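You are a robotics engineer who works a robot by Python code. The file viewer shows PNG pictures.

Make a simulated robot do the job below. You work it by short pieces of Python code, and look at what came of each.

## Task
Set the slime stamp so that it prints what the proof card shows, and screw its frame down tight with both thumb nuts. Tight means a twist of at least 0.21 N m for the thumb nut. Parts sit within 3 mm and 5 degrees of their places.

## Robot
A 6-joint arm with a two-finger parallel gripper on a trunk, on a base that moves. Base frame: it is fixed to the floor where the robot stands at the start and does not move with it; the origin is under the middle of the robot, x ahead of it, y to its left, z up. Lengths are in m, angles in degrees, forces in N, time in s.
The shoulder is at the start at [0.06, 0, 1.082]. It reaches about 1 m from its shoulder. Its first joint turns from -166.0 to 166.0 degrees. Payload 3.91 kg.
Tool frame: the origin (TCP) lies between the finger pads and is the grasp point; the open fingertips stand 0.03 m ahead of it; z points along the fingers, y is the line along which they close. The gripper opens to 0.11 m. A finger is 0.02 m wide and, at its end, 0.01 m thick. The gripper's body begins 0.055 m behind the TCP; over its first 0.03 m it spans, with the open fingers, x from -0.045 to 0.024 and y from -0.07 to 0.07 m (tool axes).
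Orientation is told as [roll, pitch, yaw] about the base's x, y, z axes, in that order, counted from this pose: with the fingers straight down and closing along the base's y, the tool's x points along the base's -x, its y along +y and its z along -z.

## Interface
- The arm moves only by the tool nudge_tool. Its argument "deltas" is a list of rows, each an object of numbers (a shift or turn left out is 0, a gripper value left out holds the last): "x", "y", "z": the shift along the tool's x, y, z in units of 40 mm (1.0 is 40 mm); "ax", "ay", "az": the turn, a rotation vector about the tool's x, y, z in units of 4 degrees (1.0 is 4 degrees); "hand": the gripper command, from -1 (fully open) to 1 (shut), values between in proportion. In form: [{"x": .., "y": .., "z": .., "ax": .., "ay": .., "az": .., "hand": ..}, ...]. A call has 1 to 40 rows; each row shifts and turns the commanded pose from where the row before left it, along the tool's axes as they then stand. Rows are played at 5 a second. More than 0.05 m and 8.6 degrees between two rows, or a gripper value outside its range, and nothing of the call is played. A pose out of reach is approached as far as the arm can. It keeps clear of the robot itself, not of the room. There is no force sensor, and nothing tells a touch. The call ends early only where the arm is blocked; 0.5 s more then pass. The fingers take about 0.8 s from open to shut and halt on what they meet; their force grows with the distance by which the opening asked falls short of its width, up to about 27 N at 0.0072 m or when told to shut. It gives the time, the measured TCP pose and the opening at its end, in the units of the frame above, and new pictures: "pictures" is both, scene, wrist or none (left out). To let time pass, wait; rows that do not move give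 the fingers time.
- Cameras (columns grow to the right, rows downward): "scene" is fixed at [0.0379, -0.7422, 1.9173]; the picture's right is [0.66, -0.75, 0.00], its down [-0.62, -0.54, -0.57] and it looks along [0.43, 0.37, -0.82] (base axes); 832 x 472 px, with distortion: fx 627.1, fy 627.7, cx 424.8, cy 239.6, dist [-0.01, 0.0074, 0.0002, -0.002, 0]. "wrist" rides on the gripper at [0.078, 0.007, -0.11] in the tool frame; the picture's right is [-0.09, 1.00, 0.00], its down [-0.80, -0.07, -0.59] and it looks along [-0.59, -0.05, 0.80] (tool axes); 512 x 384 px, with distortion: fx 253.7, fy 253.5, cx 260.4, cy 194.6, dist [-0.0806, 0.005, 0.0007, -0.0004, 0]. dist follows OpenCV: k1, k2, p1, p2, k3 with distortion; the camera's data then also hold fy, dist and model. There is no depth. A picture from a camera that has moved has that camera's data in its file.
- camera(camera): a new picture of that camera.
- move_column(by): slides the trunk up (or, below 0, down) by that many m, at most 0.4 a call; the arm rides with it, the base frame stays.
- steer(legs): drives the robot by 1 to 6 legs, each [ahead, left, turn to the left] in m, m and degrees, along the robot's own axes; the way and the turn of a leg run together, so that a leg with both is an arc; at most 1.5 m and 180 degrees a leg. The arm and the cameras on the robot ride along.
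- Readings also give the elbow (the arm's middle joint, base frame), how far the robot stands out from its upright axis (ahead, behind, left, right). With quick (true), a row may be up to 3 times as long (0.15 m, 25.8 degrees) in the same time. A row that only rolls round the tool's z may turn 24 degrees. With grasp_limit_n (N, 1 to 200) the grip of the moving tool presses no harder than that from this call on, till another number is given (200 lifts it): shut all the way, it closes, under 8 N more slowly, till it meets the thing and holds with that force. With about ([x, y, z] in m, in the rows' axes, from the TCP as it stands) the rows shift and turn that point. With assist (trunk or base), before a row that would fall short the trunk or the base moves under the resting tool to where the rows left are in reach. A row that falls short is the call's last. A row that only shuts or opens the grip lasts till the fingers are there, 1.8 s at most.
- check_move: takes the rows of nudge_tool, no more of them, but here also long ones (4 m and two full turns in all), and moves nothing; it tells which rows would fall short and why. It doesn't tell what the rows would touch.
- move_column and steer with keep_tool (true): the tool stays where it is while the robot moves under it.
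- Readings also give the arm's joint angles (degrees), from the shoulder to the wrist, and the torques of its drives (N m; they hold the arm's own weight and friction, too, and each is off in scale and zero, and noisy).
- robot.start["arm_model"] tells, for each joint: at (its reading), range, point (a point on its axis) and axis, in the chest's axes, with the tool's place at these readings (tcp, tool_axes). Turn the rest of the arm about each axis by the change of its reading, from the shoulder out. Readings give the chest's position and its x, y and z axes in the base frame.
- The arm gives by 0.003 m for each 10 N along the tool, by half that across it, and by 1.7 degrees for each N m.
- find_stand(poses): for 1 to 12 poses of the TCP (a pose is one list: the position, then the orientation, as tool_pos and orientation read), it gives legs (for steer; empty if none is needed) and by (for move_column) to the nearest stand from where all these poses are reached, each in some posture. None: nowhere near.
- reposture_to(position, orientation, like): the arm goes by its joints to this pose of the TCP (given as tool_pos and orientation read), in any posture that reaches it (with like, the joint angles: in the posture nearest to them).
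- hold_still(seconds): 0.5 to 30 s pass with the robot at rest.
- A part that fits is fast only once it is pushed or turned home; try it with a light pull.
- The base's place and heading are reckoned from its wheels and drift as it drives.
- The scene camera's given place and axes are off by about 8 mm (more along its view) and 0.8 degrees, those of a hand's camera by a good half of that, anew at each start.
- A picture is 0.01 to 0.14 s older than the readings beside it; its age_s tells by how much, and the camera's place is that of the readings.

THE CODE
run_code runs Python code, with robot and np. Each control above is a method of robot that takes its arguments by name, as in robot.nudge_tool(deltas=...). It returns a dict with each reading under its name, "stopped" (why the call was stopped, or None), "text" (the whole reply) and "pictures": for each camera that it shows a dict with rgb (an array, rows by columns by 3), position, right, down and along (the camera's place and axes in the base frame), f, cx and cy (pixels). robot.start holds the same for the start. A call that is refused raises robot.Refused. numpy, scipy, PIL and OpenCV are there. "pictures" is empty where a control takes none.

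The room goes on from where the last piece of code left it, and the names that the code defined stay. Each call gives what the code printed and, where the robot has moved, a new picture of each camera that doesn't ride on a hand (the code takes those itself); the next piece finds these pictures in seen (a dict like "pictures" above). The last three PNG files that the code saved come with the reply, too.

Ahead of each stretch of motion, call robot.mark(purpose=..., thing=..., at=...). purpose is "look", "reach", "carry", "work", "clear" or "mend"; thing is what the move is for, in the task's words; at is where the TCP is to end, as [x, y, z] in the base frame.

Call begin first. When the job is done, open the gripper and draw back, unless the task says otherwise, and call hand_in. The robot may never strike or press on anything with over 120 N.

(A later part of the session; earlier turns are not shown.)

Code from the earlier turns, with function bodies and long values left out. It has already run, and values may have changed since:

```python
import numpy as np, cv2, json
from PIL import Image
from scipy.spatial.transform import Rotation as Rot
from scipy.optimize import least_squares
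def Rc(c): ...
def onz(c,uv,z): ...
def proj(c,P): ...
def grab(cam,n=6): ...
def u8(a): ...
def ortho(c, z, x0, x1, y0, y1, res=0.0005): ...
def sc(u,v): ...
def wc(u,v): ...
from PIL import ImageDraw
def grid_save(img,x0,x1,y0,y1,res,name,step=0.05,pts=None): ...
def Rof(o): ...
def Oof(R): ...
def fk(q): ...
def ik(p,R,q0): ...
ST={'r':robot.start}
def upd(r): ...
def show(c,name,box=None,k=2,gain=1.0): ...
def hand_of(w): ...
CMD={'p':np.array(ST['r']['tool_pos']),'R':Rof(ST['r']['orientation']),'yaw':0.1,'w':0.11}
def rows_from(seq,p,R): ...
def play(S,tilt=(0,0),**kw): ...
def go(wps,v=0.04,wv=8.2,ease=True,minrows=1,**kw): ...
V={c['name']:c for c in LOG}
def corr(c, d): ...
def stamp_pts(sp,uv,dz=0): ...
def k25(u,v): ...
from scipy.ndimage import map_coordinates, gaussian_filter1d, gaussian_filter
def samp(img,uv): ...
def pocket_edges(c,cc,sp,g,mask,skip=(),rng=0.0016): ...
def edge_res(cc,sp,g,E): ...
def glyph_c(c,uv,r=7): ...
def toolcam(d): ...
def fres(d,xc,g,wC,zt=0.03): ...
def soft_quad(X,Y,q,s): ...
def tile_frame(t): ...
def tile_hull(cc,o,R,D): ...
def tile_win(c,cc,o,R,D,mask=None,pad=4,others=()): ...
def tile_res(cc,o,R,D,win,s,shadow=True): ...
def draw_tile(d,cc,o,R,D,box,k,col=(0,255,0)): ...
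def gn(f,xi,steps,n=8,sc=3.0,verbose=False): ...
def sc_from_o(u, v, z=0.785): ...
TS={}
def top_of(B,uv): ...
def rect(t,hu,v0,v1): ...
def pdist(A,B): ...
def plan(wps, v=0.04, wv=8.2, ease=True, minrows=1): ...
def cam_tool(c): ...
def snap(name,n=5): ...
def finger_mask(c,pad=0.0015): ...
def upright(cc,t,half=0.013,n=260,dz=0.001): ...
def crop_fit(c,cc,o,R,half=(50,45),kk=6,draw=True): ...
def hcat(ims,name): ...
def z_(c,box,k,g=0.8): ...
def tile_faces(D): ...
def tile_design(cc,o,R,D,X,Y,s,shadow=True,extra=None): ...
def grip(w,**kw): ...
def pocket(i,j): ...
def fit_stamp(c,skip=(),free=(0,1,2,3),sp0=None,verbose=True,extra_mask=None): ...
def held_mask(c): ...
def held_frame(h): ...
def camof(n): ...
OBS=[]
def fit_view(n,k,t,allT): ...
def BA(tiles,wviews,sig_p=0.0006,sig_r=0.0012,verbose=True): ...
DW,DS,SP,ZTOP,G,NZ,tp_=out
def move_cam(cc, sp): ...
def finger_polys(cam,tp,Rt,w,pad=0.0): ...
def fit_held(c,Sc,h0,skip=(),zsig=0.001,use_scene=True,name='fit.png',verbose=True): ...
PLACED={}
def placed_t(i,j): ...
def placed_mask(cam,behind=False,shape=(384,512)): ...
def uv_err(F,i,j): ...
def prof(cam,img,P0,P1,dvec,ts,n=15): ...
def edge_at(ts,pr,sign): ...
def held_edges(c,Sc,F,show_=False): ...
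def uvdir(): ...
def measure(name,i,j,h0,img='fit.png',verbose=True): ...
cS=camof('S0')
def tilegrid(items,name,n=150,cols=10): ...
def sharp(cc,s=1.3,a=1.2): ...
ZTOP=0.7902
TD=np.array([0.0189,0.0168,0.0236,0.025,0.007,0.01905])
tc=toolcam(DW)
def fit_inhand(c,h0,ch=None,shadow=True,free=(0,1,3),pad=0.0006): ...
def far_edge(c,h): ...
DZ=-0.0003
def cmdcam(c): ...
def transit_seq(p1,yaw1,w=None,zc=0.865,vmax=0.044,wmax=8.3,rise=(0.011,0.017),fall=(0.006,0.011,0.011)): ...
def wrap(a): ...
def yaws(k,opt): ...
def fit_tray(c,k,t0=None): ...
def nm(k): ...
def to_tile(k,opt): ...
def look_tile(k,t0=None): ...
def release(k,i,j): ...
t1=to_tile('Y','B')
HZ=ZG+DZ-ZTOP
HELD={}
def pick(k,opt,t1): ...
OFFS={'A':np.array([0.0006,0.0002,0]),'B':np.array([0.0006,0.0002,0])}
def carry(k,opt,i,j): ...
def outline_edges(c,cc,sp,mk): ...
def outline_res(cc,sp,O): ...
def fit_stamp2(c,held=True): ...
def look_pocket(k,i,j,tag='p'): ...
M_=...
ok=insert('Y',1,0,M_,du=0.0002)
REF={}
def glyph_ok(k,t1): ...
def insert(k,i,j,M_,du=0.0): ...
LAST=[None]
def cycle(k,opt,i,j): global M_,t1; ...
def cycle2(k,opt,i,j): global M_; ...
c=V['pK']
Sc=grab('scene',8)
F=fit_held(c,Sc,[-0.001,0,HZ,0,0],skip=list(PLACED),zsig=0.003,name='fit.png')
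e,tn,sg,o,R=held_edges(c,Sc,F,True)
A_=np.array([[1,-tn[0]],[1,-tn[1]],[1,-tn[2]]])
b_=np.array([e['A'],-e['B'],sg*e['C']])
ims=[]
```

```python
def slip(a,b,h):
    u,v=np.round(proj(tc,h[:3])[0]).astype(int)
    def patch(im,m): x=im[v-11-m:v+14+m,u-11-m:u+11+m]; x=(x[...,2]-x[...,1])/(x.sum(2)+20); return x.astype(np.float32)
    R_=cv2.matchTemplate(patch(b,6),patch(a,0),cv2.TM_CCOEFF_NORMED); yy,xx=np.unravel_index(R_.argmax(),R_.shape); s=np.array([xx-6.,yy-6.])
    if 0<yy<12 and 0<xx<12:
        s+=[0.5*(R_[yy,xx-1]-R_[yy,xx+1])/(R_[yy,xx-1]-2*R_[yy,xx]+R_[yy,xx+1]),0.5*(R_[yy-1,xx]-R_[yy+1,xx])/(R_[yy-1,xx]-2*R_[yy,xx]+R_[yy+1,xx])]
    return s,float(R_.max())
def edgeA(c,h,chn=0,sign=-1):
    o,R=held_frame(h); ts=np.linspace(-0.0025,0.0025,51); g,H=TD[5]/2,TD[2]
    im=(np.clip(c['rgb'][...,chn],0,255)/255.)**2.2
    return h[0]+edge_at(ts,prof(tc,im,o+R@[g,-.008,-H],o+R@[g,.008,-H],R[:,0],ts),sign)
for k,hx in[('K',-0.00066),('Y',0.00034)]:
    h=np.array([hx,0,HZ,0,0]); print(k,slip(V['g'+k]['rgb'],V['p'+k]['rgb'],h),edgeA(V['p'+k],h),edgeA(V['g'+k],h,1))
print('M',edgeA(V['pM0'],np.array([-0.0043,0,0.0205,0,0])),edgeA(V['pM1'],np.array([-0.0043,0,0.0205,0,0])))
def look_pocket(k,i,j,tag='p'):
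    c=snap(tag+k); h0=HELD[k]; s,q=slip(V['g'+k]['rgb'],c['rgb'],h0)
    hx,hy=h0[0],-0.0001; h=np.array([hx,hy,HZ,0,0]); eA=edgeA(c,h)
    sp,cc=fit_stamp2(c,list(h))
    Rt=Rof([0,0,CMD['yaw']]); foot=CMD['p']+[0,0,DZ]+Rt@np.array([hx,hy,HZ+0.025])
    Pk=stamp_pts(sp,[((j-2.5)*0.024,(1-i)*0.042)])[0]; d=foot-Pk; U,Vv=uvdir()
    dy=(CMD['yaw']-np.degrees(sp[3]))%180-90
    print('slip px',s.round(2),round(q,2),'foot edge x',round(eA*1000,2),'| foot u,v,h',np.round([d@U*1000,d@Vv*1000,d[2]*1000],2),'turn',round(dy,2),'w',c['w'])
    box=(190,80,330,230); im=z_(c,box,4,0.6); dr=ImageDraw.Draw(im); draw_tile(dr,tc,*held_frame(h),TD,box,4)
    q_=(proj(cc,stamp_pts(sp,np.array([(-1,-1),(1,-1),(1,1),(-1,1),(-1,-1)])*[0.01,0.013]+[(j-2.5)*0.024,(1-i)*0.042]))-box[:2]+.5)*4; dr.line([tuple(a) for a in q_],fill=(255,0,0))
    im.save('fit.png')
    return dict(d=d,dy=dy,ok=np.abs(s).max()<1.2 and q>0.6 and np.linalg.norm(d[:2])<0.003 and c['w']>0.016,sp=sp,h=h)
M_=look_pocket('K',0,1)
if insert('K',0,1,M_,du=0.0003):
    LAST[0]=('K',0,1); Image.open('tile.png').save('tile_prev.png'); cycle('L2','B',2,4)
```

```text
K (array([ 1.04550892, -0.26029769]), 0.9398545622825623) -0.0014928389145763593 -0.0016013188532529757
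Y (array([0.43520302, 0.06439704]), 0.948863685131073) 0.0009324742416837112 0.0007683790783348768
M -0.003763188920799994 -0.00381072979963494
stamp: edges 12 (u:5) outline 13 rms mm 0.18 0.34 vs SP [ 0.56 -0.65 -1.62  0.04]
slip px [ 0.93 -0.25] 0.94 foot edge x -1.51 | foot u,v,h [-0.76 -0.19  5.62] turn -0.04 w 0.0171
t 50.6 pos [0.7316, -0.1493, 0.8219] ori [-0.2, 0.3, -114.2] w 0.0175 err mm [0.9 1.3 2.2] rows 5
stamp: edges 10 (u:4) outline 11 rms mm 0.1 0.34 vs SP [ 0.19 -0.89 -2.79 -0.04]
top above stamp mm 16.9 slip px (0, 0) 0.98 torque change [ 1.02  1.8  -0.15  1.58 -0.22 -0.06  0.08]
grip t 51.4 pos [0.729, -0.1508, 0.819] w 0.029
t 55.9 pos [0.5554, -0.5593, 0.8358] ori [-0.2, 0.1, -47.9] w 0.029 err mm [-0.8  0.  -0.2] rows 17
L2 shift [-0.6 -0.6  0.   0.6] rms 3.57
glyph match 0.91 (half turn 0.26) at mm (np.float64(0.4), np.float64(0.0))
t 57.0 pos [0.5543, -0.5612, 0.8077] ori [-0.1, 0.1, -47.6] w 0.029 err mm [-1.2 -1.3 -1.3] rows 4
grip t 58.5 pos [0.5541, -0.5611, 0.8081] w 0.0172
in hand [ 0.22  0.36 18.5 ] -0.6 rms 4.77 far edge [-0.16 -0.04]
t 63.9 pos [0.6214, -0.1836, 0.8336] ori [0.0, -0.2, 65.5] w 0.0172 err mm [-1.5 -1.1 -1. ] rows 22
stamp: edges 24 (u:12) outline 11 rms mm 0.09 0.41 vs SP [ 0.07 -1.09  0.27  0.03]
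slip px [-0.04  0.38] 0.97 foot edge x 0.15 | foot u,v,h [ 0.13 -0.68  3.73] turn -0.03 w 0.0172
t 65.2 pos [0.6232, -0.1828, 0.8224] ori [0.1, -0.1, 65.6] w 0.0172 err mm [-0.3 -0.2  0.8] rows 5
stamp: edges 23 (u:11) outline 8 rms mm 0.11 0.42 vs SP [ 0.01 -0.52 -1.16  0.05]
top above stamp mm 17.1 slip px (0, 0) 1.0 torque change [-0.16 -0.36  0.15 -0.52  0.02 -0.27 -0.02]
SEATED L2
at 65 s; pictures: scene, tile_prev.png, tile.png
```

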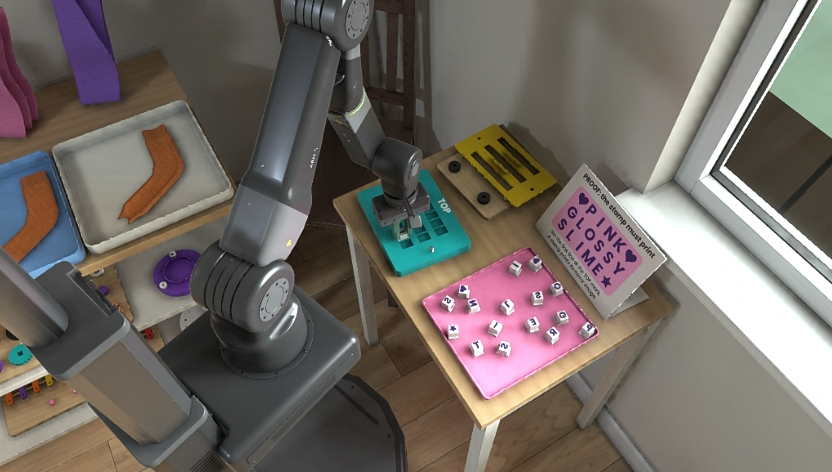

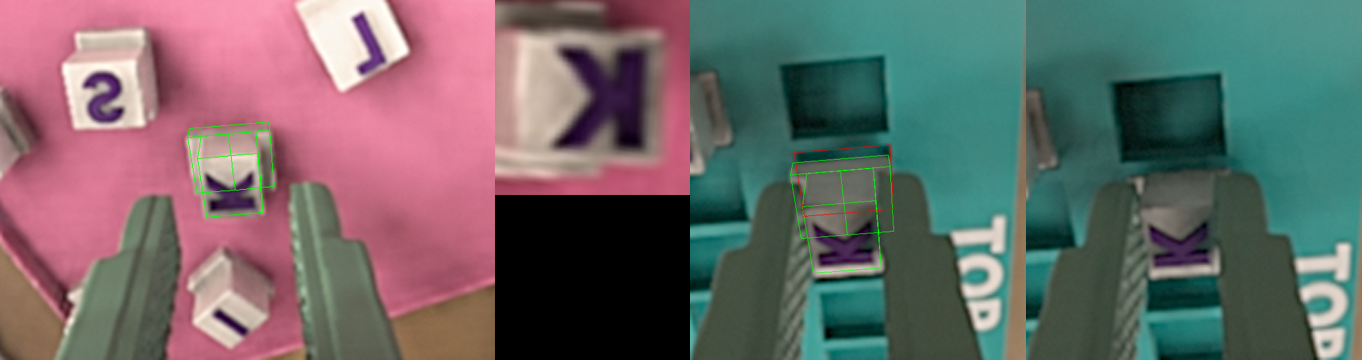

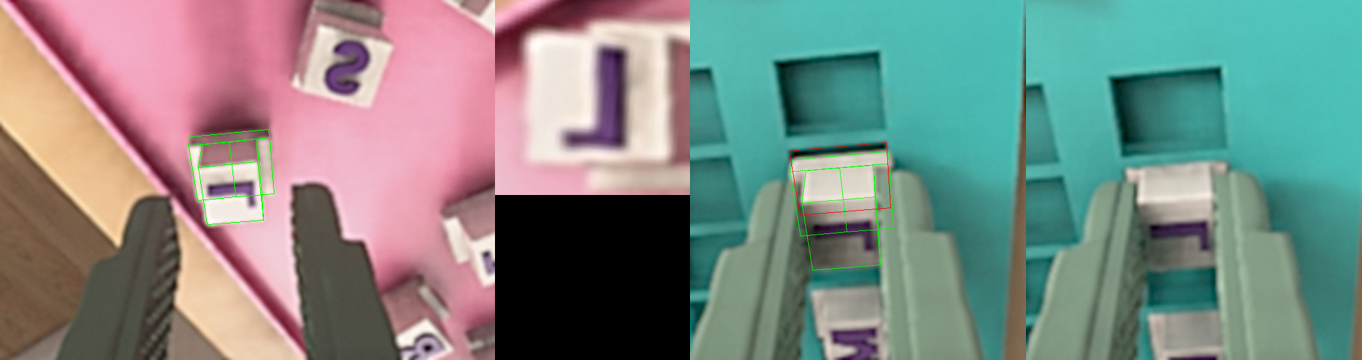

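```python
import inspect
def insert(k,i,j,M_,du=0.0):
    d=M_['d'].copy(); p0=CMD['p'].copy(); U,Vv=uvdir(); d=d+du*U
    p=p0-np.array([d[0],d[1],0]); yw=CMD['yaw']-M_['dy']*0.7; zr=p0[2]-d[2]
    S=[[p[0],p[1],zr+z,yw,0] for z in(0.0028,0.001,-0.0015,-0.0055,-0.0096)]
    q0=ST['r']['joint torques']; r=play(np.array(S)); c=snap('i'+k)
    sp,cc=fit_stamp2(c,list(M_['h'])); top=CMD['p'][2]+DZ-HZ-sp[2]
    s,q=slip(V['p'+k]['rgb'],c['rgb'],M_['h']); dq=np.array(r['joint torques'])-q0
    print('top above stamp mm',round(top*1000,1),'slip px',s.round(2),round(q,2),'torque change',dq.round(2))
    hcat([Image.open('tile.png').resize((690,360)),Image.open('fit.png').resize((336,360)),z_(c,(190,80,330,230),2.4,0.6)],'t_%s.png'%k)
    import os; os.remove('fit.png'); os.remove('tile.png')
    return top<0.0178 and np.abs(s).max()<1.2 and dq[1]<3.5
cycle('H2','A',0,5) and cycle('star','B',2,0)
```

```text
grip t 65.8 pos [0.6225, -0.1818, 0.8217] w 0.0294
t 68.4 pos [0.606, -0.37, 0.8362] ori [0.3, 0.0, 31.0] w 0.0294 err mm [-0.1 -0.1  0.2] rows 11
H2 shift [-1.8 -1.1  0.  -0.9] rms 2.95
glyph match 0.94 (half turn 0.36) at mm (np.float64(0.4), np.float64(-0.4))
t 69.6 pos [0.6039, -0.3707, 0.8094] ori [0.2, 0.2, 30.6] w 0.0294 err mm [-0.4  0.2  0.4] rows 4
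grip t 70.9 pos [0.6037, -0.3726, 0.8092] w 0.0172
in hand [ 0.44  0.4  18.5 ] -0.5 rms 2.3 far edge [-2.47 -1.14]
t 76.7 pos [0.689, -0.2384, 0.8348] ori [0.1, 0.1, -114.4] w 0.0172 err mm [-1.7  0.2  0.2] rows 26
stamp: edges 33 (u:17) outline 8 rms mm 0.09 0.58 vs SP [ 0.46 -0.41 -0.76  0.01]
slip px [-0.33  0.1 ] 0.96 foot edge x -0.24 | foot u,v,h [-0.61 -0.03  4.76] turn -0.01 w 0.0172
t 78.1 pos [0.6902, -0.2381, 0.8256] ori [0.0, 0.1, -114.4] w 0.0177 err mm [-0.2  1.   5.4] rows 5
stamp: edges 31 (u:15) outline 7 rms mm 0.08 0.57 vs SP [-0.05 -1.58 -5.64 -0.13]
top above stamp mm 20.3 slip px [-1.05  1.19] 0.98 torque change [ 2.76  5.39  0.01  2.33 -0.01  0.09  0.01]
HALT in pocket
at 78 s; pictures: scene, t_H2.png
```

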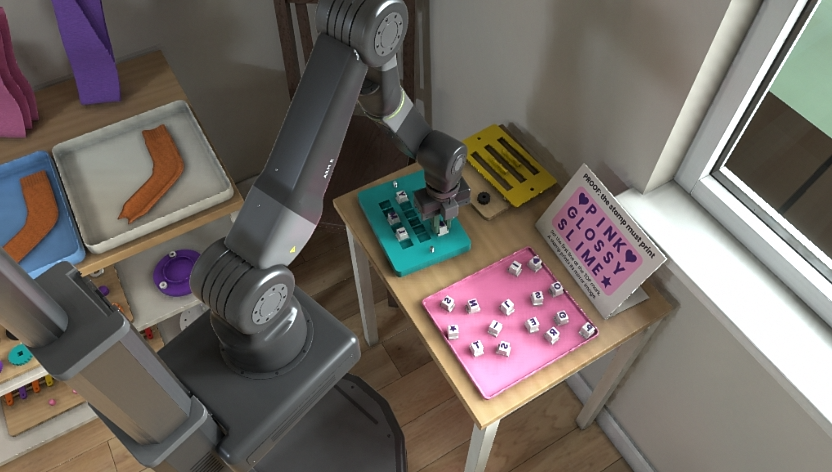

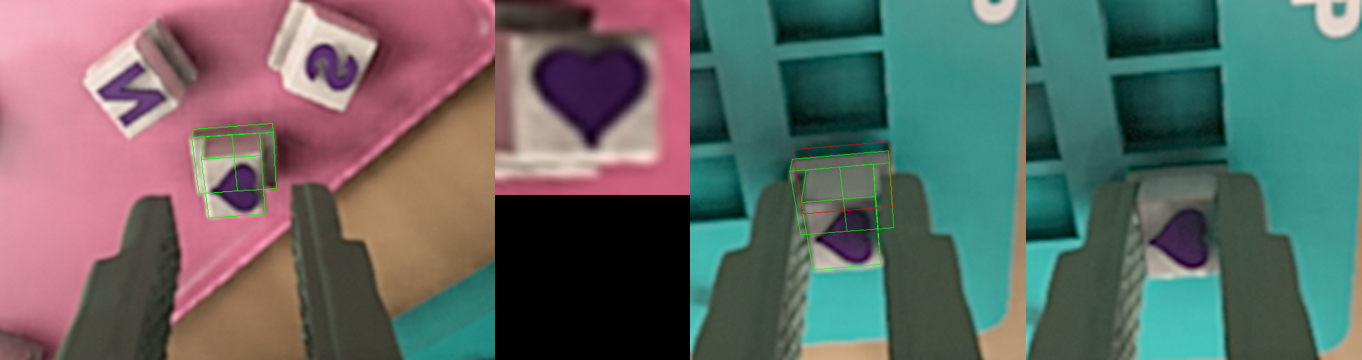

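```python
c=V['iH2']; Sc=grab('scene',8); sp,cc=fit_stamp2(c,list(M_['h']))
box=(220,120,295,215); ims=[]
for n in['gH2','pH2','iH2']:
    im=z_(V[n],box,6,0.6)
    if n=='iH2':
        q_=(proj(cc,stamp_pts(sp,np.array([(-1,-1),(1,-1),(1,1),(-1,1),(-1,-1)])*[0.01,0.013]+[2.5*0.024,0.042]))-box[:2]+.5)*6; ImageDraw.Draw(im).line([tuple(a) for a in q_],fill=(255,0,0))
    ims.append(im)
hcat(ims,'z.png')
u,v=np.round(proj(cS,pocket(0,5))[0]).astype(int); b2=(u-16,v-22,u+16,v+12); im2=Image.fromarray(u8(Sc['rgb'])).crop(b2).resize((32*18,34*18),Image.BICUBIC); im3=im2.copy()
q_=(proj(cS,stamp_pts(SP,np.array([(-1,-1),(1,-1),(1,1),(-1,1),(-1,-1)])*[0.01,0.013]+[2.5*0.024,0.042]))-b2[:2]+.5)*18; ImageDraw.Draw(im2).line([tuple(a) for a in q_],fill=(255,0,0))
hcat([im2,im3],'s.png')
```

```text
stamp: edges 31 (u:15) outline 7 rms mm 0.08 0.57 vs SP [-0.05 -1.58 -5.64 -0.13]
at 78 s; pictures: z.png, s.png
```

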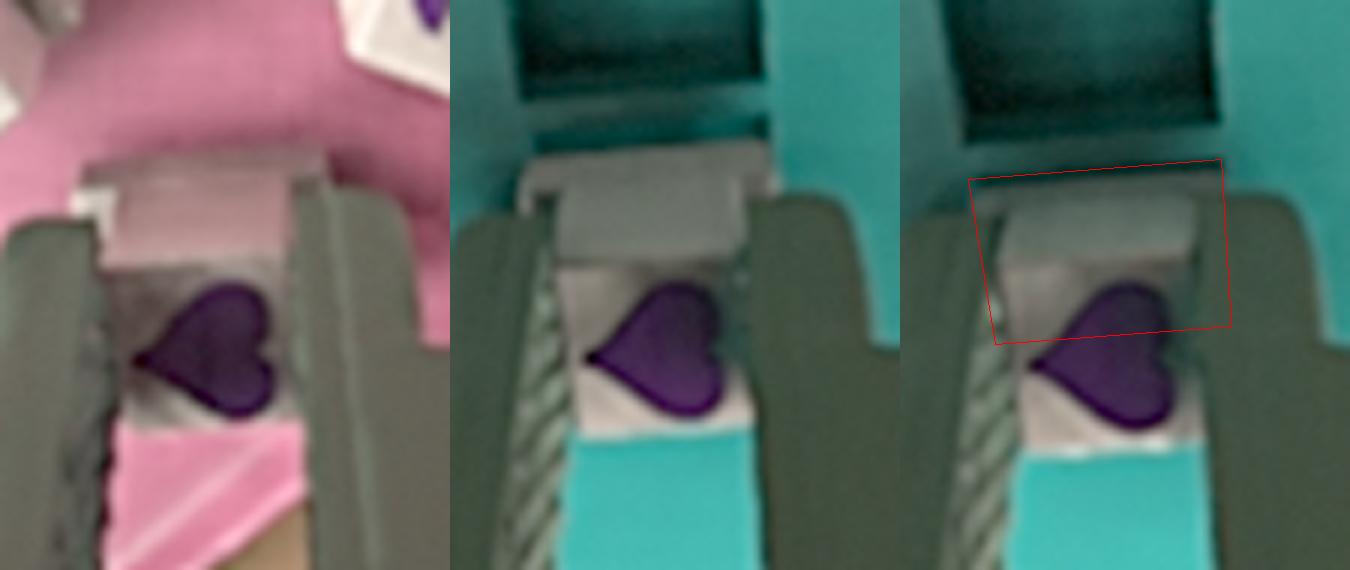

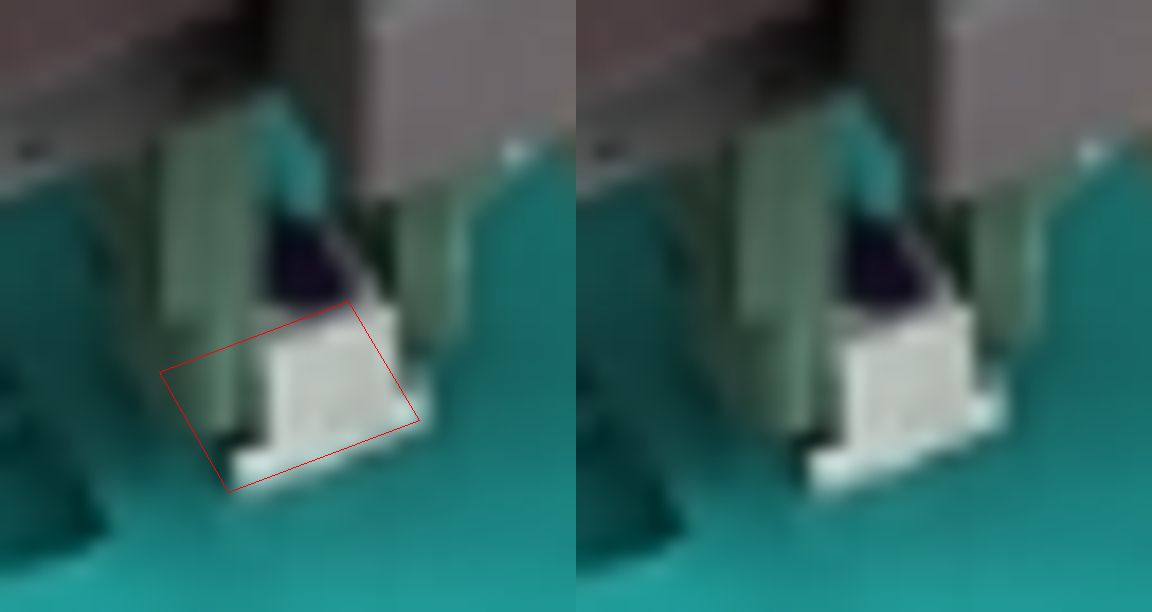

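```python
def col_prof(c,u0,u1,v0,v1,chn):
    # profile down the picture, along the tile's slant
    vs=np.arange(v0,v1,0.25); us=np.arange(u0,u1+1.); UU,VV=np.meshgrid(us,vs); VV=VV-0.087*(UU-257); UU=UU+0.1*(VV-165)
    return vs,map_coordinates(c['rgb'][...,chn],[VV,UU],order=3).mean(1)
import matplotlib; matplotlib.use('Agg'); import matplotlib.pyplot as plt
fig,ax=plt.subplots(1,1,figsize=(12,4.5))
for n in['pH2','iH2']:
    for chn,ls in((0,'-'),(1,':')): ax.plot(*col_prof(V[n],246,252,135,202,chn),ls,label=n+str(chn))
ax.legend();ax.grid();plt.savefig('p.png',dpi=90);plt.close()
def three(h):
    o,R=held_frame(h); a=TD[0]/2
    p=proj(tc,[o+R@[a,0,-TD[2]],o+R@[a,0,0],o+R@[-a,0,0]]); return p[:,1]+0.087*(p[:,0]-257)
h0=np.array([0.0,0,HZ,0,0]); print(three(h0))
for dv in([5.2,-0.8,2.8],[4.2,-0.6,2.8]):
    r_=least_squares(lambda x:three([x[0],0,x[1],0,x[2]])-three(h0)-dv,[0,HZ,0.1],x_scale=0.01); h=np.array([r_.x[0],0,r_.x[1],0,r_.x[2]]); print(r_.x[:2]*1000,np.degrees(r_.x[2]))
    o,R=held_frame(h); Rt=Rof([0,0,CMD['yaw']]); Pk=stamp_pts(sp,[(0.06,0.042)])[0]; U,Vv=uvdir()
    for lab,q in[('near foot',(0.0095,0,-0.025)),('far foot',(-0.0095,0,-0.025)),('top',(0,0,0))]:
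        d=CMD['p']+[0,0,DZ]+Rt@(o+R@np.array(q))-Pk; print('  ',lab,np.round([d@U*1000,d@Vv*1000,d[2]*1000],1))
```

```text
Traceback (most recent call last):
  File "code44", line 6, in <module>
    import matplotlib; matplotlib.use('Agg'); import matplotlib.pyplot as plt
    ^^^^^^^^^^^^^^^^^
ModuleNotFoundError: No module named 'matplotlib'
at 78 s; pictures: none, as the robot has not moved
```

```python
for n in['pH2','iH2']:
    vs,pr=col_prof(V[n],247,252,138,200,0); print(n,' '.join('%d:%d'%(a,b) for a,b in zip(vs[::4],pr[::4])))
def three(h):
    o,R=held_frame(h); a=TD[0]/2
    p=proj(tc,[o+R@[a,0,-TD[2]],o+R@[a,0,0],o+R@[-a,0,0]]); return p[:,1]+0.087*(p[:,0]-257)
h0=np.array([0.0,0,HZ,0,0]); print(three(h0))
for dv in([5.2,-0.8,2.8],[4.2,-0.6,2.8]):
    r_=least_squares(lambda x:three([x[0],0,x[1],0,x[2]])-three(h0)-dv,[0,HZ,-0.1],x_scale=0.01); h=np.array([r_.x[0],0,r_.x[1],0,r_.x[2]]); print(r_.x[:2]*1000,np.degrees(r_.x[2]))
    o,R=held_frame(h); Rt=Rof([0,0,CMD['yaw']]); Pk=stamp_pts(sp,[(0.06,0.042)])[0]; U,Vv=uvdir()
    for lab,q in[('near foot',(0.0095,0,-0.025)),('far foot',(-0.0095,0,-0.025)),('top',(0,0,0))]:
        d=CMD['p']+[0,0,DZ]+Rt@(o+R@np.array(q))-Pk; print('  ',lab,np.round([d@U*1000,d@Vv*1000,d[2]*1000],1))
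```

```text
pH2 138:7 139:4 140:3 141:2 142:2 143:7 144:21 145:36 146:45 147:48 148:49 149:50 150:53 151:55 152:57 153:58 154:59 155:60 156:61 157:61 158:62 159:64 160:65 161:64 162:60 163:56 164:54 165:54 166:53 167:51 168:48 169:41 170:36 171:30 172:25 173:22 174:22 175:23 176:24 177:25 178:26 179:28 180:29 181:30 182:32 183:37 184:48 185:65 186:87 187:111 188:130 189:138 190:129 191:99 192:61 193:34 194:26 195:24 196:24 197:24 198:25 199:26
iH2 138:1 139:1 140:0 141:1 142:5 143:7 144:7 145:6 146:5 147:3 148:4 149:12 150:21 151:26 152:30 153:36 154:41 155:43 156:46 157:48 158:51 159:53 160:55 161:58 162:59 163:59 164:58 165:56 166:54 167:51 168:46 169:40 170:33 171:27 172:23 173:21 174:21 175:22 176:22 177:23 178:24 179:24 180:25 181:25 182:26 183:26 184:27 185:30 186:38 187:51 188:69 189:92 190:117 191:136 192:146 193:140 194:113 195:72 196:40 197:28 198:25 199:25
[144.41416478 162.74905548 191.15142085]
[ 2.10273275 14.17843471] -9.85399102733851
   near foot [-8.1  0.2 -1.6]
   far foot [10.6  0.2  1.6]
   top [-3.   0.2 24.6]
[ 2.51027363 13.40062425] -8.194043036920384
   near foot [-9.3  0.2 -0.7]
   far foot [9.5 0.2 2. ]
   top [-3.4  0.2 25.4]
at 78 s; pictures: none, as the robot has not moved
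```

```python
U,Vv=uvdir(); keepP=dict(PLACED)
for n,k,(i,j),hx,hz,pl in[('pM1','M',(2,2),-0.00417,0.0205,[]),('pM2','M',(2,2),-0.00417,0.0205,[]),('pY','Y',(1,0),0.00034,HZ,[(2,2)]),('iY','Y',(1,0),0.00034,HZ,[(2,2)]),('pK','K',(0,1),-0.00066,HZ,[(2,2),(1,0)]),('iK','K',(0,1),-0.00066,HZ,[(2,2),(1,0)]),('pL2','L2',(2,4),0.00022,HZ,[(2,2),(1,0),(0,1)]),('iL2','L2',(2,4),0.00022,HZ,[(2,2),(1,0),(0,1)]),('pH2','H2',(0,5),0.00044,HZ,list(keepP)),('iH2','H2',(0,5),0.00044,HZ,list(keepP))]:
    PLACED.clear(); PLACED.update({q:1 for q in pl}); c_=V[n]; h=np.array([hx,0,hz,0,0])
    import io,contextlib
    with contextlib.redirect_stdout(io.StringIO()): sp_,cc_=fit_stamp2(c_,list(h))
    Rt=Rof([0,0,c_['cmd'][1]]); d=c_['cmd'][0]+[0,0,DZ]+Rt@np.array([hx,0,hz+0.025])-stamp_pts(sp_,[((j-2.5)*0.024,(1-i)*0.042)])[0]
    print(n,'foot u,v,h',np.round([d@U*1000,d@Vv*1000,d[2]*1000],2),'tool x is u*%d'%round(Rt[:,0]@U),'edgeA-hx',round((edgeA(c_,h)-hx)*1000,2) if n[0]=='p' else '', 'grip pic',round((edgeA(V['g'+k if k!='M' else 'gM1'],h,1)-hx)*1000,2) if n[0]=='p' else '','stamp-SP u,v',np.round([(sp_-SP)[:3]@U*1000,(sp_-SP)[:3]@Vv*1000],2))
PLACED.clear(); PLACED.update(keepP)
```

```text
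pM1 foot u,v,h [-0.06  0.98  3.37] tool x is u*-1 edgeA-hx 0.36 grip pic 0.36 stamp-SP u,v [-0.31  0.32]
pM2 foot u,v,h [ 0.5   0.3  -7.78] tool x is u*-1 edgeA-hx -2.11 grip pic 0.36 stamp-SP u,v [-0.82  0.38]
pY foot u,v,h [-1.77  0.24  4.7 ] tool x is u*1 edgeA-hx 0.59 grip pic 0.43 stamp-SP u,v [1.34 0.24]
iY foot u,v,h [-0.16 -0.11 -8.45] tool x is u*1 edgeA-hx  grip pic  stamp-SP u,v [ 1.31 -0.44]
pK foot u,v,h [-0.76 -0.09  5.62] tool x is u*-1 edgeA-hx -0.85 grip pic -0.94 stamp-SP u,v [0.36 0.78]
iK foot u,v,h [-0.73  0.29 -8.14] tool x is u*-1 edgeA-hx  grip pic  stamp-SP u,v [0.73 0.54]
pL2 foot u,v,h [ 0.13 -0.78  3.73] tool x is u*1 edgeA-hx -0.07 grip pic -0.16 stamp-SP u,v [0.96 0.52]
iL2 foot u,v,h [ 0.48  0.19 -7.87] tool x is u*1 edgeA-hx  grip pic  stamp-SP u,v [0.47 0.22]
pH2 foot u,v,h [-0.61  0.07  4.76] tool x is u*-1 edgeA-hx -0.67 grip pic -1.54 stamp-SP u,v [0.18 0.59]
iH2 foot u,v,h [-1.38  0.23 -4.71] tool x is u*-1 edgeA-hx  grip pic  stamp-SP u,v [1.46 0.6 ]
at 78 s; pictures: none, as the robot has not moved
```

```python
def play_poses(seq,**kw):
    rows=rows_from(seq,CMD['p'],CMD['R']); r=upd(robot.nudge_tool(deltas=rows,**kw))
    CMD.update(p=np.array(seq[-1][0]),R=seq[-1][1],w=seq[-1][2] if seq[-1][2] is not None else CMD['w'])
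    print('t',r['time'],'pos',r['tool_pos'],'ori',r['orientation'],'w',r['width'],'err mm',np.round((np.array(r['tool_pos'])-CMD['p'])*1000,1),'tq',r['joint torques']); return r
_snap=snap
def snap(name,n=5):
    c=_snap(name,n); c['cmdR']=CMD['R'].copy(); return c
def cmdcam(c):
    p,yaw=c['cmd']; Rt=c.get('cmdR',Rof([0,0,yaw])); o=dict(c); o['position']=p+[0,0,DZ]+Rt@tc['position']; o['right'],o['down'],o['along']=Rc(tc)@Rt.T; return o
hH=np.array([0.0022,0,0.0141,0,np.radians(-9.5)]); o,R=held_frame(hH); footT=o+R@np.array([0,0,-0.025])
Rv=Rof([0,0,CMD['yaw']]); Rn=Rv@Rot.from_euler('y',9.5,degrees=True).as_matrix()
goal=pocket(0,5)+np.array([0.00046,-0.00041,-0.00076])+[0,0,0.003]
pn=goal-Rn@footT-[0,0,DZ]; print(footT,pn,CMD['p'])
robot.mark(purpose='mend',thing='letter tile heart',at=[float(a) for a in pn])
p0=CMD['p'].copy(); p1=p0+[0,0,0.0105]
f1=p1+Rv@footT; f2=pn+Rn@footT; seq=[(p0+[0,0,0.005],Rv,0.0),(p1,Rv,0.0)]
for s in(0.35,0.7,1.0):
    Rs=Rv@Rot.from_euler('y',9.5*s,degrees=True).as_matrix(); seq.append((f1+(f2-f1)*s+[0,0,0.0015*np.sin(np.pi*s)]-Rs@footT,Rs,0.0))
r=play_poses(seq,grasp_limit_n=200)
c=snap('mH2'); Sc=grab('scene',8); sp,cc=fit_stamp2(c,list(hH))
vs,pr=col_prof(c,247,252,138,200,0); print(' '.join('%d:%d'%(a,b) for a,b in zip(vs[::4],pr[::4]))); print(three(hH))
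im=z_(c,box,6,0.6); dr=ImageDraw.Draw(im); draw_tile(dr,tc,o,R,TD,box,6)
q_=(proj(cc,stamp_pts(sp,np.array([(-1,-1),(1,-1),(1,1),(-1,1),(-1,-1)])*[0.01,0.013]+[2.5*0.024,0.042]))-box[:2]+.5)*6; dr.line([tuple(a) for a in q_],fill=(255,0,0))
im2=Image.fromarray(u8(Sc['rgb'])).crop(b2).resize((32*18,34*18),Image.BICUBIC); im3=im2.copy()
draw_tile(ImageDraw.Draw(im2),cS,CMD['p']+[0,0,DZ]+Rn@o-(sp-SP)[:3],Rn@R,TD,b2,18)
hcat([im,im2,im3],'z.png')
```

```text
[-0.00192619  0.          0.03875714] [ 0.68866921 -0.24279113  0.82788911] [ 0.69044401 -0.23912962  0.82024945]
t 79.6 pos [0.688, -0.2438, 0.829] ori [-0.1, 9.7, -114.2] w 0.0169 err mm [-0.7 -1.   1.1] tq [0.45, -21.73, 0.26, -2.77, -0.53, -0.08, -0.04]
stamp: edges 34 (u:17) outline 8 rms mm 0.12 0.46 vs SP [ 0.45 -0.24 -1.08 -0.1 ]
138:2 139:3 140:4 141:6 142:8 143:8 144:7 145:6 146:3 147:2 148:9 149:26 150:43 151:52 152:54 153:55 154:56 155:58 156:61 157:63 158:65 159:68 160:70 161:70 162:65 163:57 164:51 165:47 166:46 167:43 168:38 169:32 170:27 171:23 172:19 173:16 174:16 175:16 176:18 177:19 178:20 179:20 180:21 181:21 182:21 183:22 184:23 185:26 186:35 187:49 188:68 189:92 190:118 191:140 192:153 193:149 194:120 195:75 196:40 197:25 198:21 199:21
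[149.32280331 161.89388207 193.8469158 ]
at 80 s; pictures: scene, z.png
```

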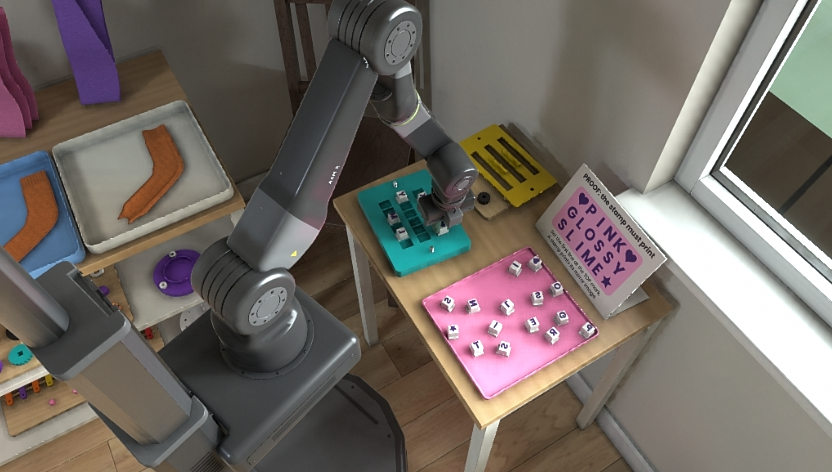

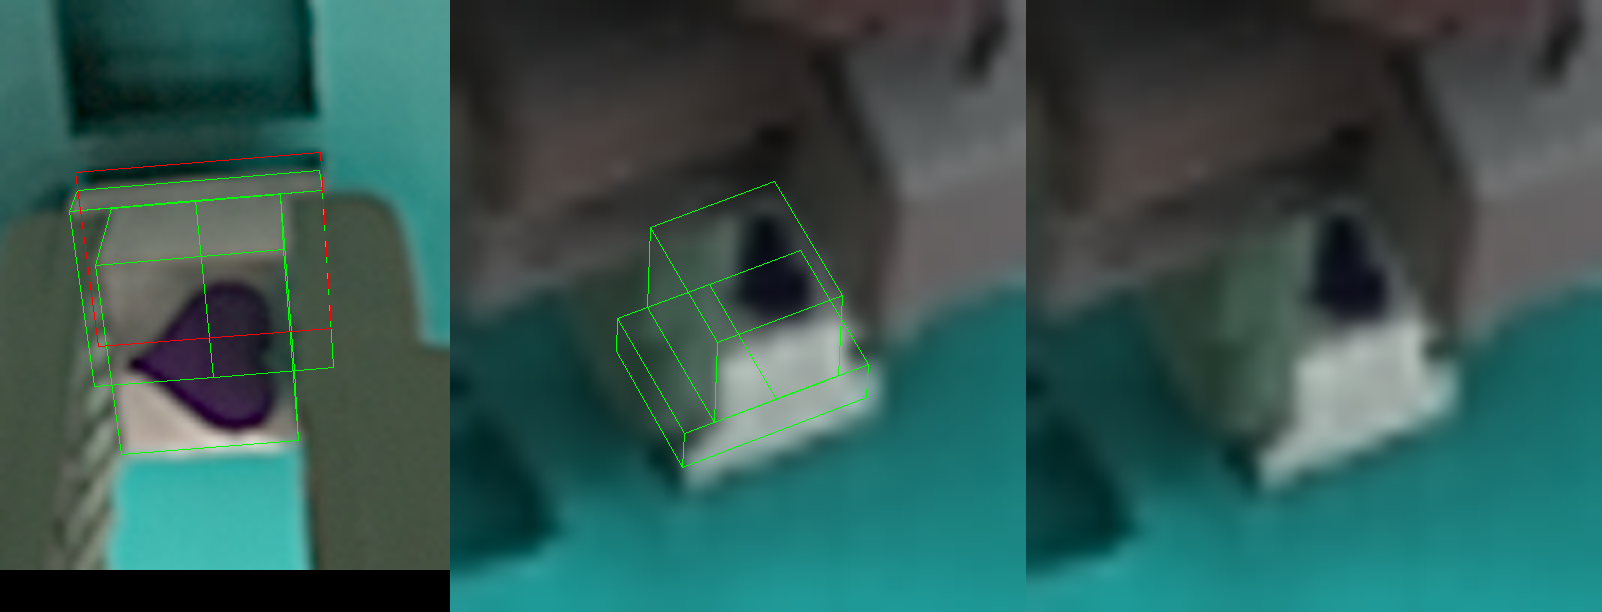

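```python
def abc(c,Sc,h,sp,cc,i,j,verbose=True):
    cw,mv,Rz=move_cam(cc,sp); cs=corr(Sc,DS); o,R=held_frame(h); Rt=Rz@c.get('cmdR',Rof([0,0,c['cmd'][1]])); o=mv(c['cmd'][0]+[0,0,DZ])+Rt@o; R=Rt@R
    U,Vv=uvdir(); g,H,a=TD[5]/2,TD[2],TD[0]/2; out=None
    for it in range(2):
        W=lambda *p:o+R@np.array(p); ux=R[:,0]; ts=np.linspace(-0.004,0.004,81)
        iw=(np.clip(c['rgb'][...,0],0,255)/255.)**2.2; is_=(np.clip(Sc['rgb'][...,0],0,255)/255.)**1.6
        sg=np.sign((cs['position']-o)@ux)
        eA=edge_at(ts[15:-15],prof(cw,iw,W(g,-.008,-H),W(g,.008,-H),ux,ts[15:-15]),-1)
        eC=edge_at(ts,prof(cs,is_,W(sg*g,-.006,-H),W(sg*g,.006,-H),sg*ux,ts),-1)
        t=lambda cam,P:((cam['position']-P)@ux)/((cam['position']-P)@R[:,2])
        dx,dz=np.linalg.solve([[1,-t(cw,W(g,0,-H))],[1,-t(cs,W(sg*g,0,-H))]],[eA,sg*eC]); o=o+R@[dx,0,dz]
        d=o+R@[0,0,-0.025]-pocket(i,j)
        if verbose: print('eA,eC',round(eA*1000,2),round(eC*1000,2),'foot u,v,h',np.round([d@U*1000,d@Vv*1000,d[2]*1000],2))
    eB=edge_at(ts,prof(cw,iw,o+R@[-a,-.0075,0],o+R@[-a,.0075,0],-ux,ts),-1); print('far top edge off',round(eB*1000,2))
    return d
d=abc(c,Sc,hH,sp,cc,0,5)
```

```text
eA,eC -0.25 2.4 foot u,v,h [1.01 0.18 0.96]
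eA,eC -0.01 0.01 foot u,v,h [1.02 0.18 0.96]
far top edge off 0.69
at 80 s; pictures: none, as the robot has not moved
```

```python
Rn=CMD['R'].copy()
r=play_poses([(CMD['p']-0.0009*U-0.0001*Vv+[0,0,0.0003],Rn,0.0)])
hH2=hH+np.array([-0.0008,0,0.0021,0,0])
c=snap('mH2b'); Sc=grab('scene',8); sp,cc=fit_stamp2(c,list(hH2)); d=abc(c,Sc,hH2,sp,cc,0,5)
if np.abs(d[:2]@U[:2])<0.00045 and abs(d@Vv)<0.0005:
    p0=CMD['p'].copy(); q0=np.array(r['joint torques'])
    r=play_poses([(p0+[0,0,-d[2]+z],Rn,0.0) for z in(0.0,-0.0015,-0.0035,-0.006,-0.0085)])
    c2=snap('iH2b'); sp2,cc2=fit_stamp2(c2,list(hH2)); print('went down mm',((p0[2]-sp[2])-(CMD['p'][2]-sp2[2]))*1000,'slip',slip(c['rgb'],c2['rgb'],hH2),np.array(r['joint torques'])-q0)
    Sc=grab('scene',4)
    hcat([z_(c,box,6,0.6),z_(c2,box,6,0.6),Image.fromarray(u8(Sc['rgb'])).crop(b2).resize((32*16,34*16),Image.BICUBIC)],'z.png')
```

```text
t 80.1 pos [0.6879, -0.2417, 0.8294] ori [0.0, 9.6, -114.5] w 0.0169 err mm [-1.   0.2  1.2] tq [-0.13, -22.09, 0.32, -2.38, -0.56, -0.09, -0.03]
stamp: edges 35 (u:17) outline 8 rms mm 0.12 0.46 vs SP [ 1.08 -0.1  -1.68 -0.08]
eA,eC -0.43 0.71 foot u,v,h [ 0.54 -0.44  1.72]
eA,eC -0.0 0.0 foot u,v,h [ 0.54 -0.44  1.72]
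far top edge off 0.74
at 80 s; pictures: scene
```

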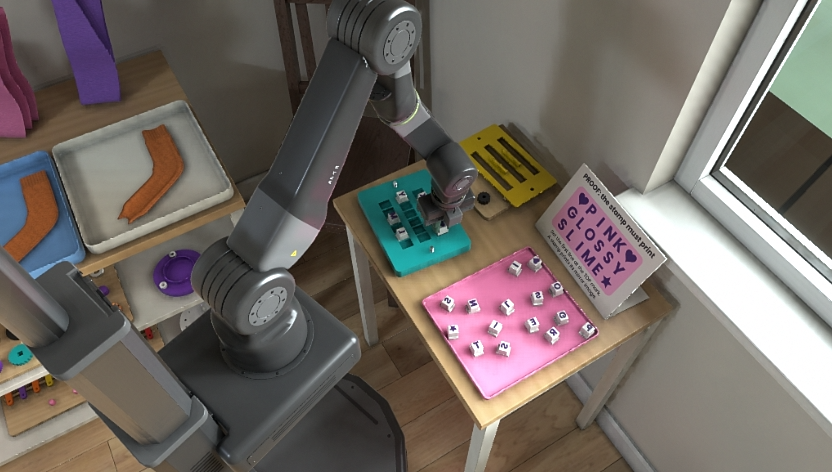

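```python
p0=CMD['p'].copy(); q0=np.array(r['joint torques']); p=p0-0.0005*U+0.0001*Vv
r=play_poses([(p+[0,0,-d[2]+z],Rn,0.0) for z in(0.001,0.0,-0.0015,-0.0035,-0.006,-0.0085)])
c2=snap('iH2b'); sp2,cc2=fit_stamp2(c2,list(hH2)); print('went down mm',((p0[2]-sp[2])-(CMD['p'][2]-sp2[2]))*1000,'slip',slip(c['rgb'],c2['rgb'],hH2),np.array(r['joint torques'])-q0)
Sc=grab('scene',4)
hcat([z_(c,box,6,0.6),z_(c2,box,6,0.6),Image.fromarray(u8(Sc['rgb'])).crop(b2).resize((32*16,34*16),Image.BICUBIC)],'z.png')
```

```text
t 81.6 pos [0.6886, -0.2419, 0.8192] ori [0.0, 9.6, -114.5] w 0.0169 err mm [-0.6 -0.4  1.2] tq [0.06, -22.25, 0.31, -2.03, -0.56, -0.1, -0.03]
stamp: edges 33 (u:16) outline 7 rms mm 0.11 0.51 vs SP [ 0.84 -0.29 -1.36 -0.01]
went down mm 10.545814359201767 slip (array([0.05120249, 0.01714439]), 0.995486319065094) [ 0.19 -0.16 -0.01  0.35  0.   -0.01  0.  ]
at 82 s; pictures: scene, z.png
```

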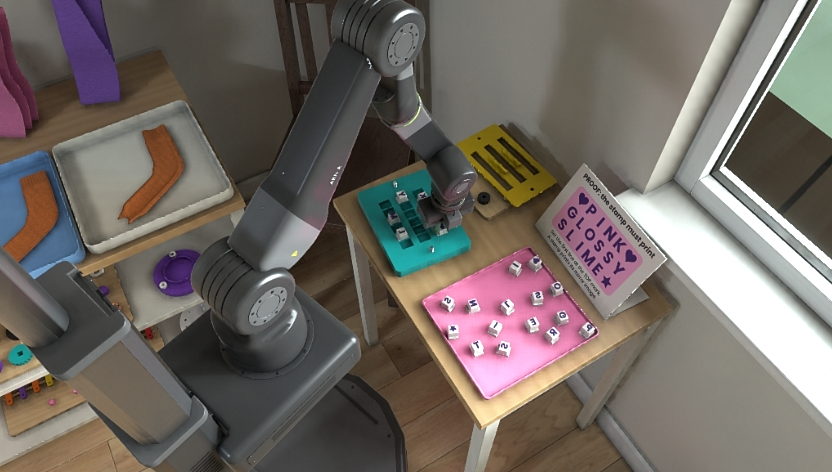

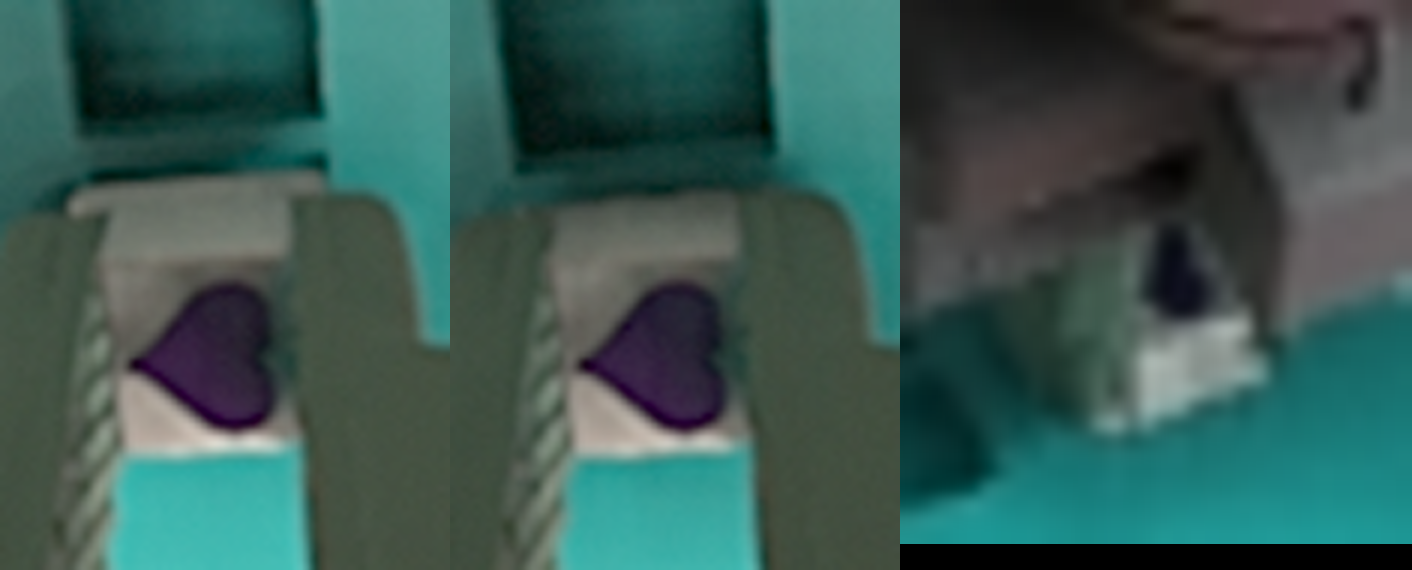

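```python
hist=[('pM0',[]),('pM1',[]),('pM2',[]),('pY',[(2,2)]),('iY',[(2,2)]),('pK',[(2,2),(1,0)]),('pL2',[(2,2),(1,0),(0,1)]),('iL2',[(2,2),(1,0),(0,1)]),('pH2',list(keepP)),('mH2',list(keepP))]
for n,pl in hist:
    PLACED.clear(); PLACED.update({q:1 for q in pl}); c_=V[n]; cc_=cmdcam(c_); mk=finger_mask(c_,0.002)&placed_mask(cc_)&held_mask(c_); sp_=SP.copy()
    for rng in(0.003,0.0018,0.0014):
        E=pocket_edges(c_,cc_,sp_,G,mk,pl,rng); sp_=least_squares(lambda x:edge_res(cc_,x,G,E)/0.0002,sp_,x_scale=0.001,loss='soft_l1').x
    O=outline_edges(c_,cc_,sp_,mk); res=outline_res(cc_,sp_,O)*1000; er=edge_res(cc_,sp_,G,E)*1000
    s=''
    for lab,(a,b) in {'top':(0,1),'bot':(0,-1),'R':(1,0),'L':(-1,0)}.items():
        m=(O[:,0]==a)&(O[:,1]==b)
        if m.any(): s+=' %s %s'%(lab,res[m].round(2))
    print(n,len(E),((sp_-SP)*[1000,1000,1000,57.3]).round(2),s,'| pockets u+,u-,v+,v-',[er[(E[:,2]==a)&(E[:,3]==b)].mean().round(2) for a,b in((1,0),(-1,0),(0,1),(0,-1))])
PLACED.clear(); PLACED.update(keepP)
show(V['pK'],'a.png',box=(0,0,512,270),k=1.5); show(V['pL2'],'b.png',box=(0,0,512,270),k=1.5); hcat([Image.open('a.png'),Image.open('b.png')],'z.png')
import os; os.remove('a.png'); os.remove('b.png')
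```

```text
pM0 44 [ 1.05 -0.07 -0.02  0.09]  top [-0.16 -0.15 -0.02 -0.11] bot [-0.51 -0.52 -0.3 ] | pockets u+,u-,v+,v- [np.float64(0.16), np.float64(0.14), np.float64(0.06), np.float64(0.03)]
pM1 41 [ 0.42  0.21 -0.51  0.27]  top [-0.23 -0.16 -0.13 -0.04 -0.21] bot [-0.53 -0.47 -0.31] | pockets u+,u-,v+,v- [np.float64(0.16), np.float64(0.11), np.float64(0.06), np.float64(0.04)]
pM2 38 [ 0.67  0.64 -0.34  0.23]  top [-0.25 -0.2  -0.02] bot [-0.71 -0.72 -0.52] | pockets u+,u-,v+,v- [np.float64(0.2), np.float64(0.13), np.float64(0.07), np.float64(0.13)]
pY 33 [-0.34 -1.31 -0.56  0.19]  top [-0.7  -0.58 -0.48 -0.54] bot [-0.23 -0.05 -0.04 -0.04  0.02] | pockets u+,u-,v+,v- [np.float64(0.25), np.float64(0.19), np.float64(0.12), np.float64(0.19)]
iY 31 [-0.94 -1.   -2.02 -0.23]  top [-0.71 -0.62 -0.53 -0.62] bot [-0.01  0.07  0.1   0.09  0.07] | pockets u+,u-,v+,v- [np.float64(0.21), np.float64(0.24), np.float64(0.14), np.float64(0.18)]
pK 12 [ 0.67 -0.59 -1.31  0.04]  top [-0.08 -0.12 -0.29 -0.52] bot [-0.86 -0.7  -0.63 -0.67 -0.56 -0.42] L [-0.42  0.03  0.13] | pockets u+,u-,v+,v- [np.float64(0.25), np.float64(0.13), np.float64(0.03), np.float64(-0.0)]
pL2 24 [ 0.08 -1.13  0.29  0.05]  top [-0.56 -0.41 -0.3  -0.21 -0.12] bot [0.11 0.43 0.99 0.55] R [-0.22 -0.2 ] | pockets u+,u-,v+,v- [np.float64(0.14), np.float64(0.26), np.float64(0.08), np.float64(0.12)]
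iL2 23 [ 0.05 -0.54 -1.23  0.09]  top [-0.52 -0.48 -0.48] bot [0.29 0.77 0.28] R [-0.34 -0.31] | pockets u+,u-,v+,v- [np.float64(0.11), np.float64(0.31), np.float64(0.08), np.float64(0.13)]
pH2 33 [ 0.52 -0.4  -0.53  0.  ]  top [-0.34 -0.47] bot [-0.72 -0.4  -0.33 -0.44 -1.24] R [-1.14] | pockets u+,u-,v+,v- [np.float64(0.2), np.float64(0.25), np.float64(0.15), np.float64(0.14)]
mH2 33 [ 0.48 -0.23 -0.93 -0.06]  top [-0.19 -0.37] bot [-0.96 -0.62 -0.3  -0.5  -0.01] R [-0.77] | pockets u+,u-,v+,v- [np.float64(0.16), np.float64(0.18), np.float64(0.16), np.float64(0.13)]
at 82 s; pictures: z.png
```

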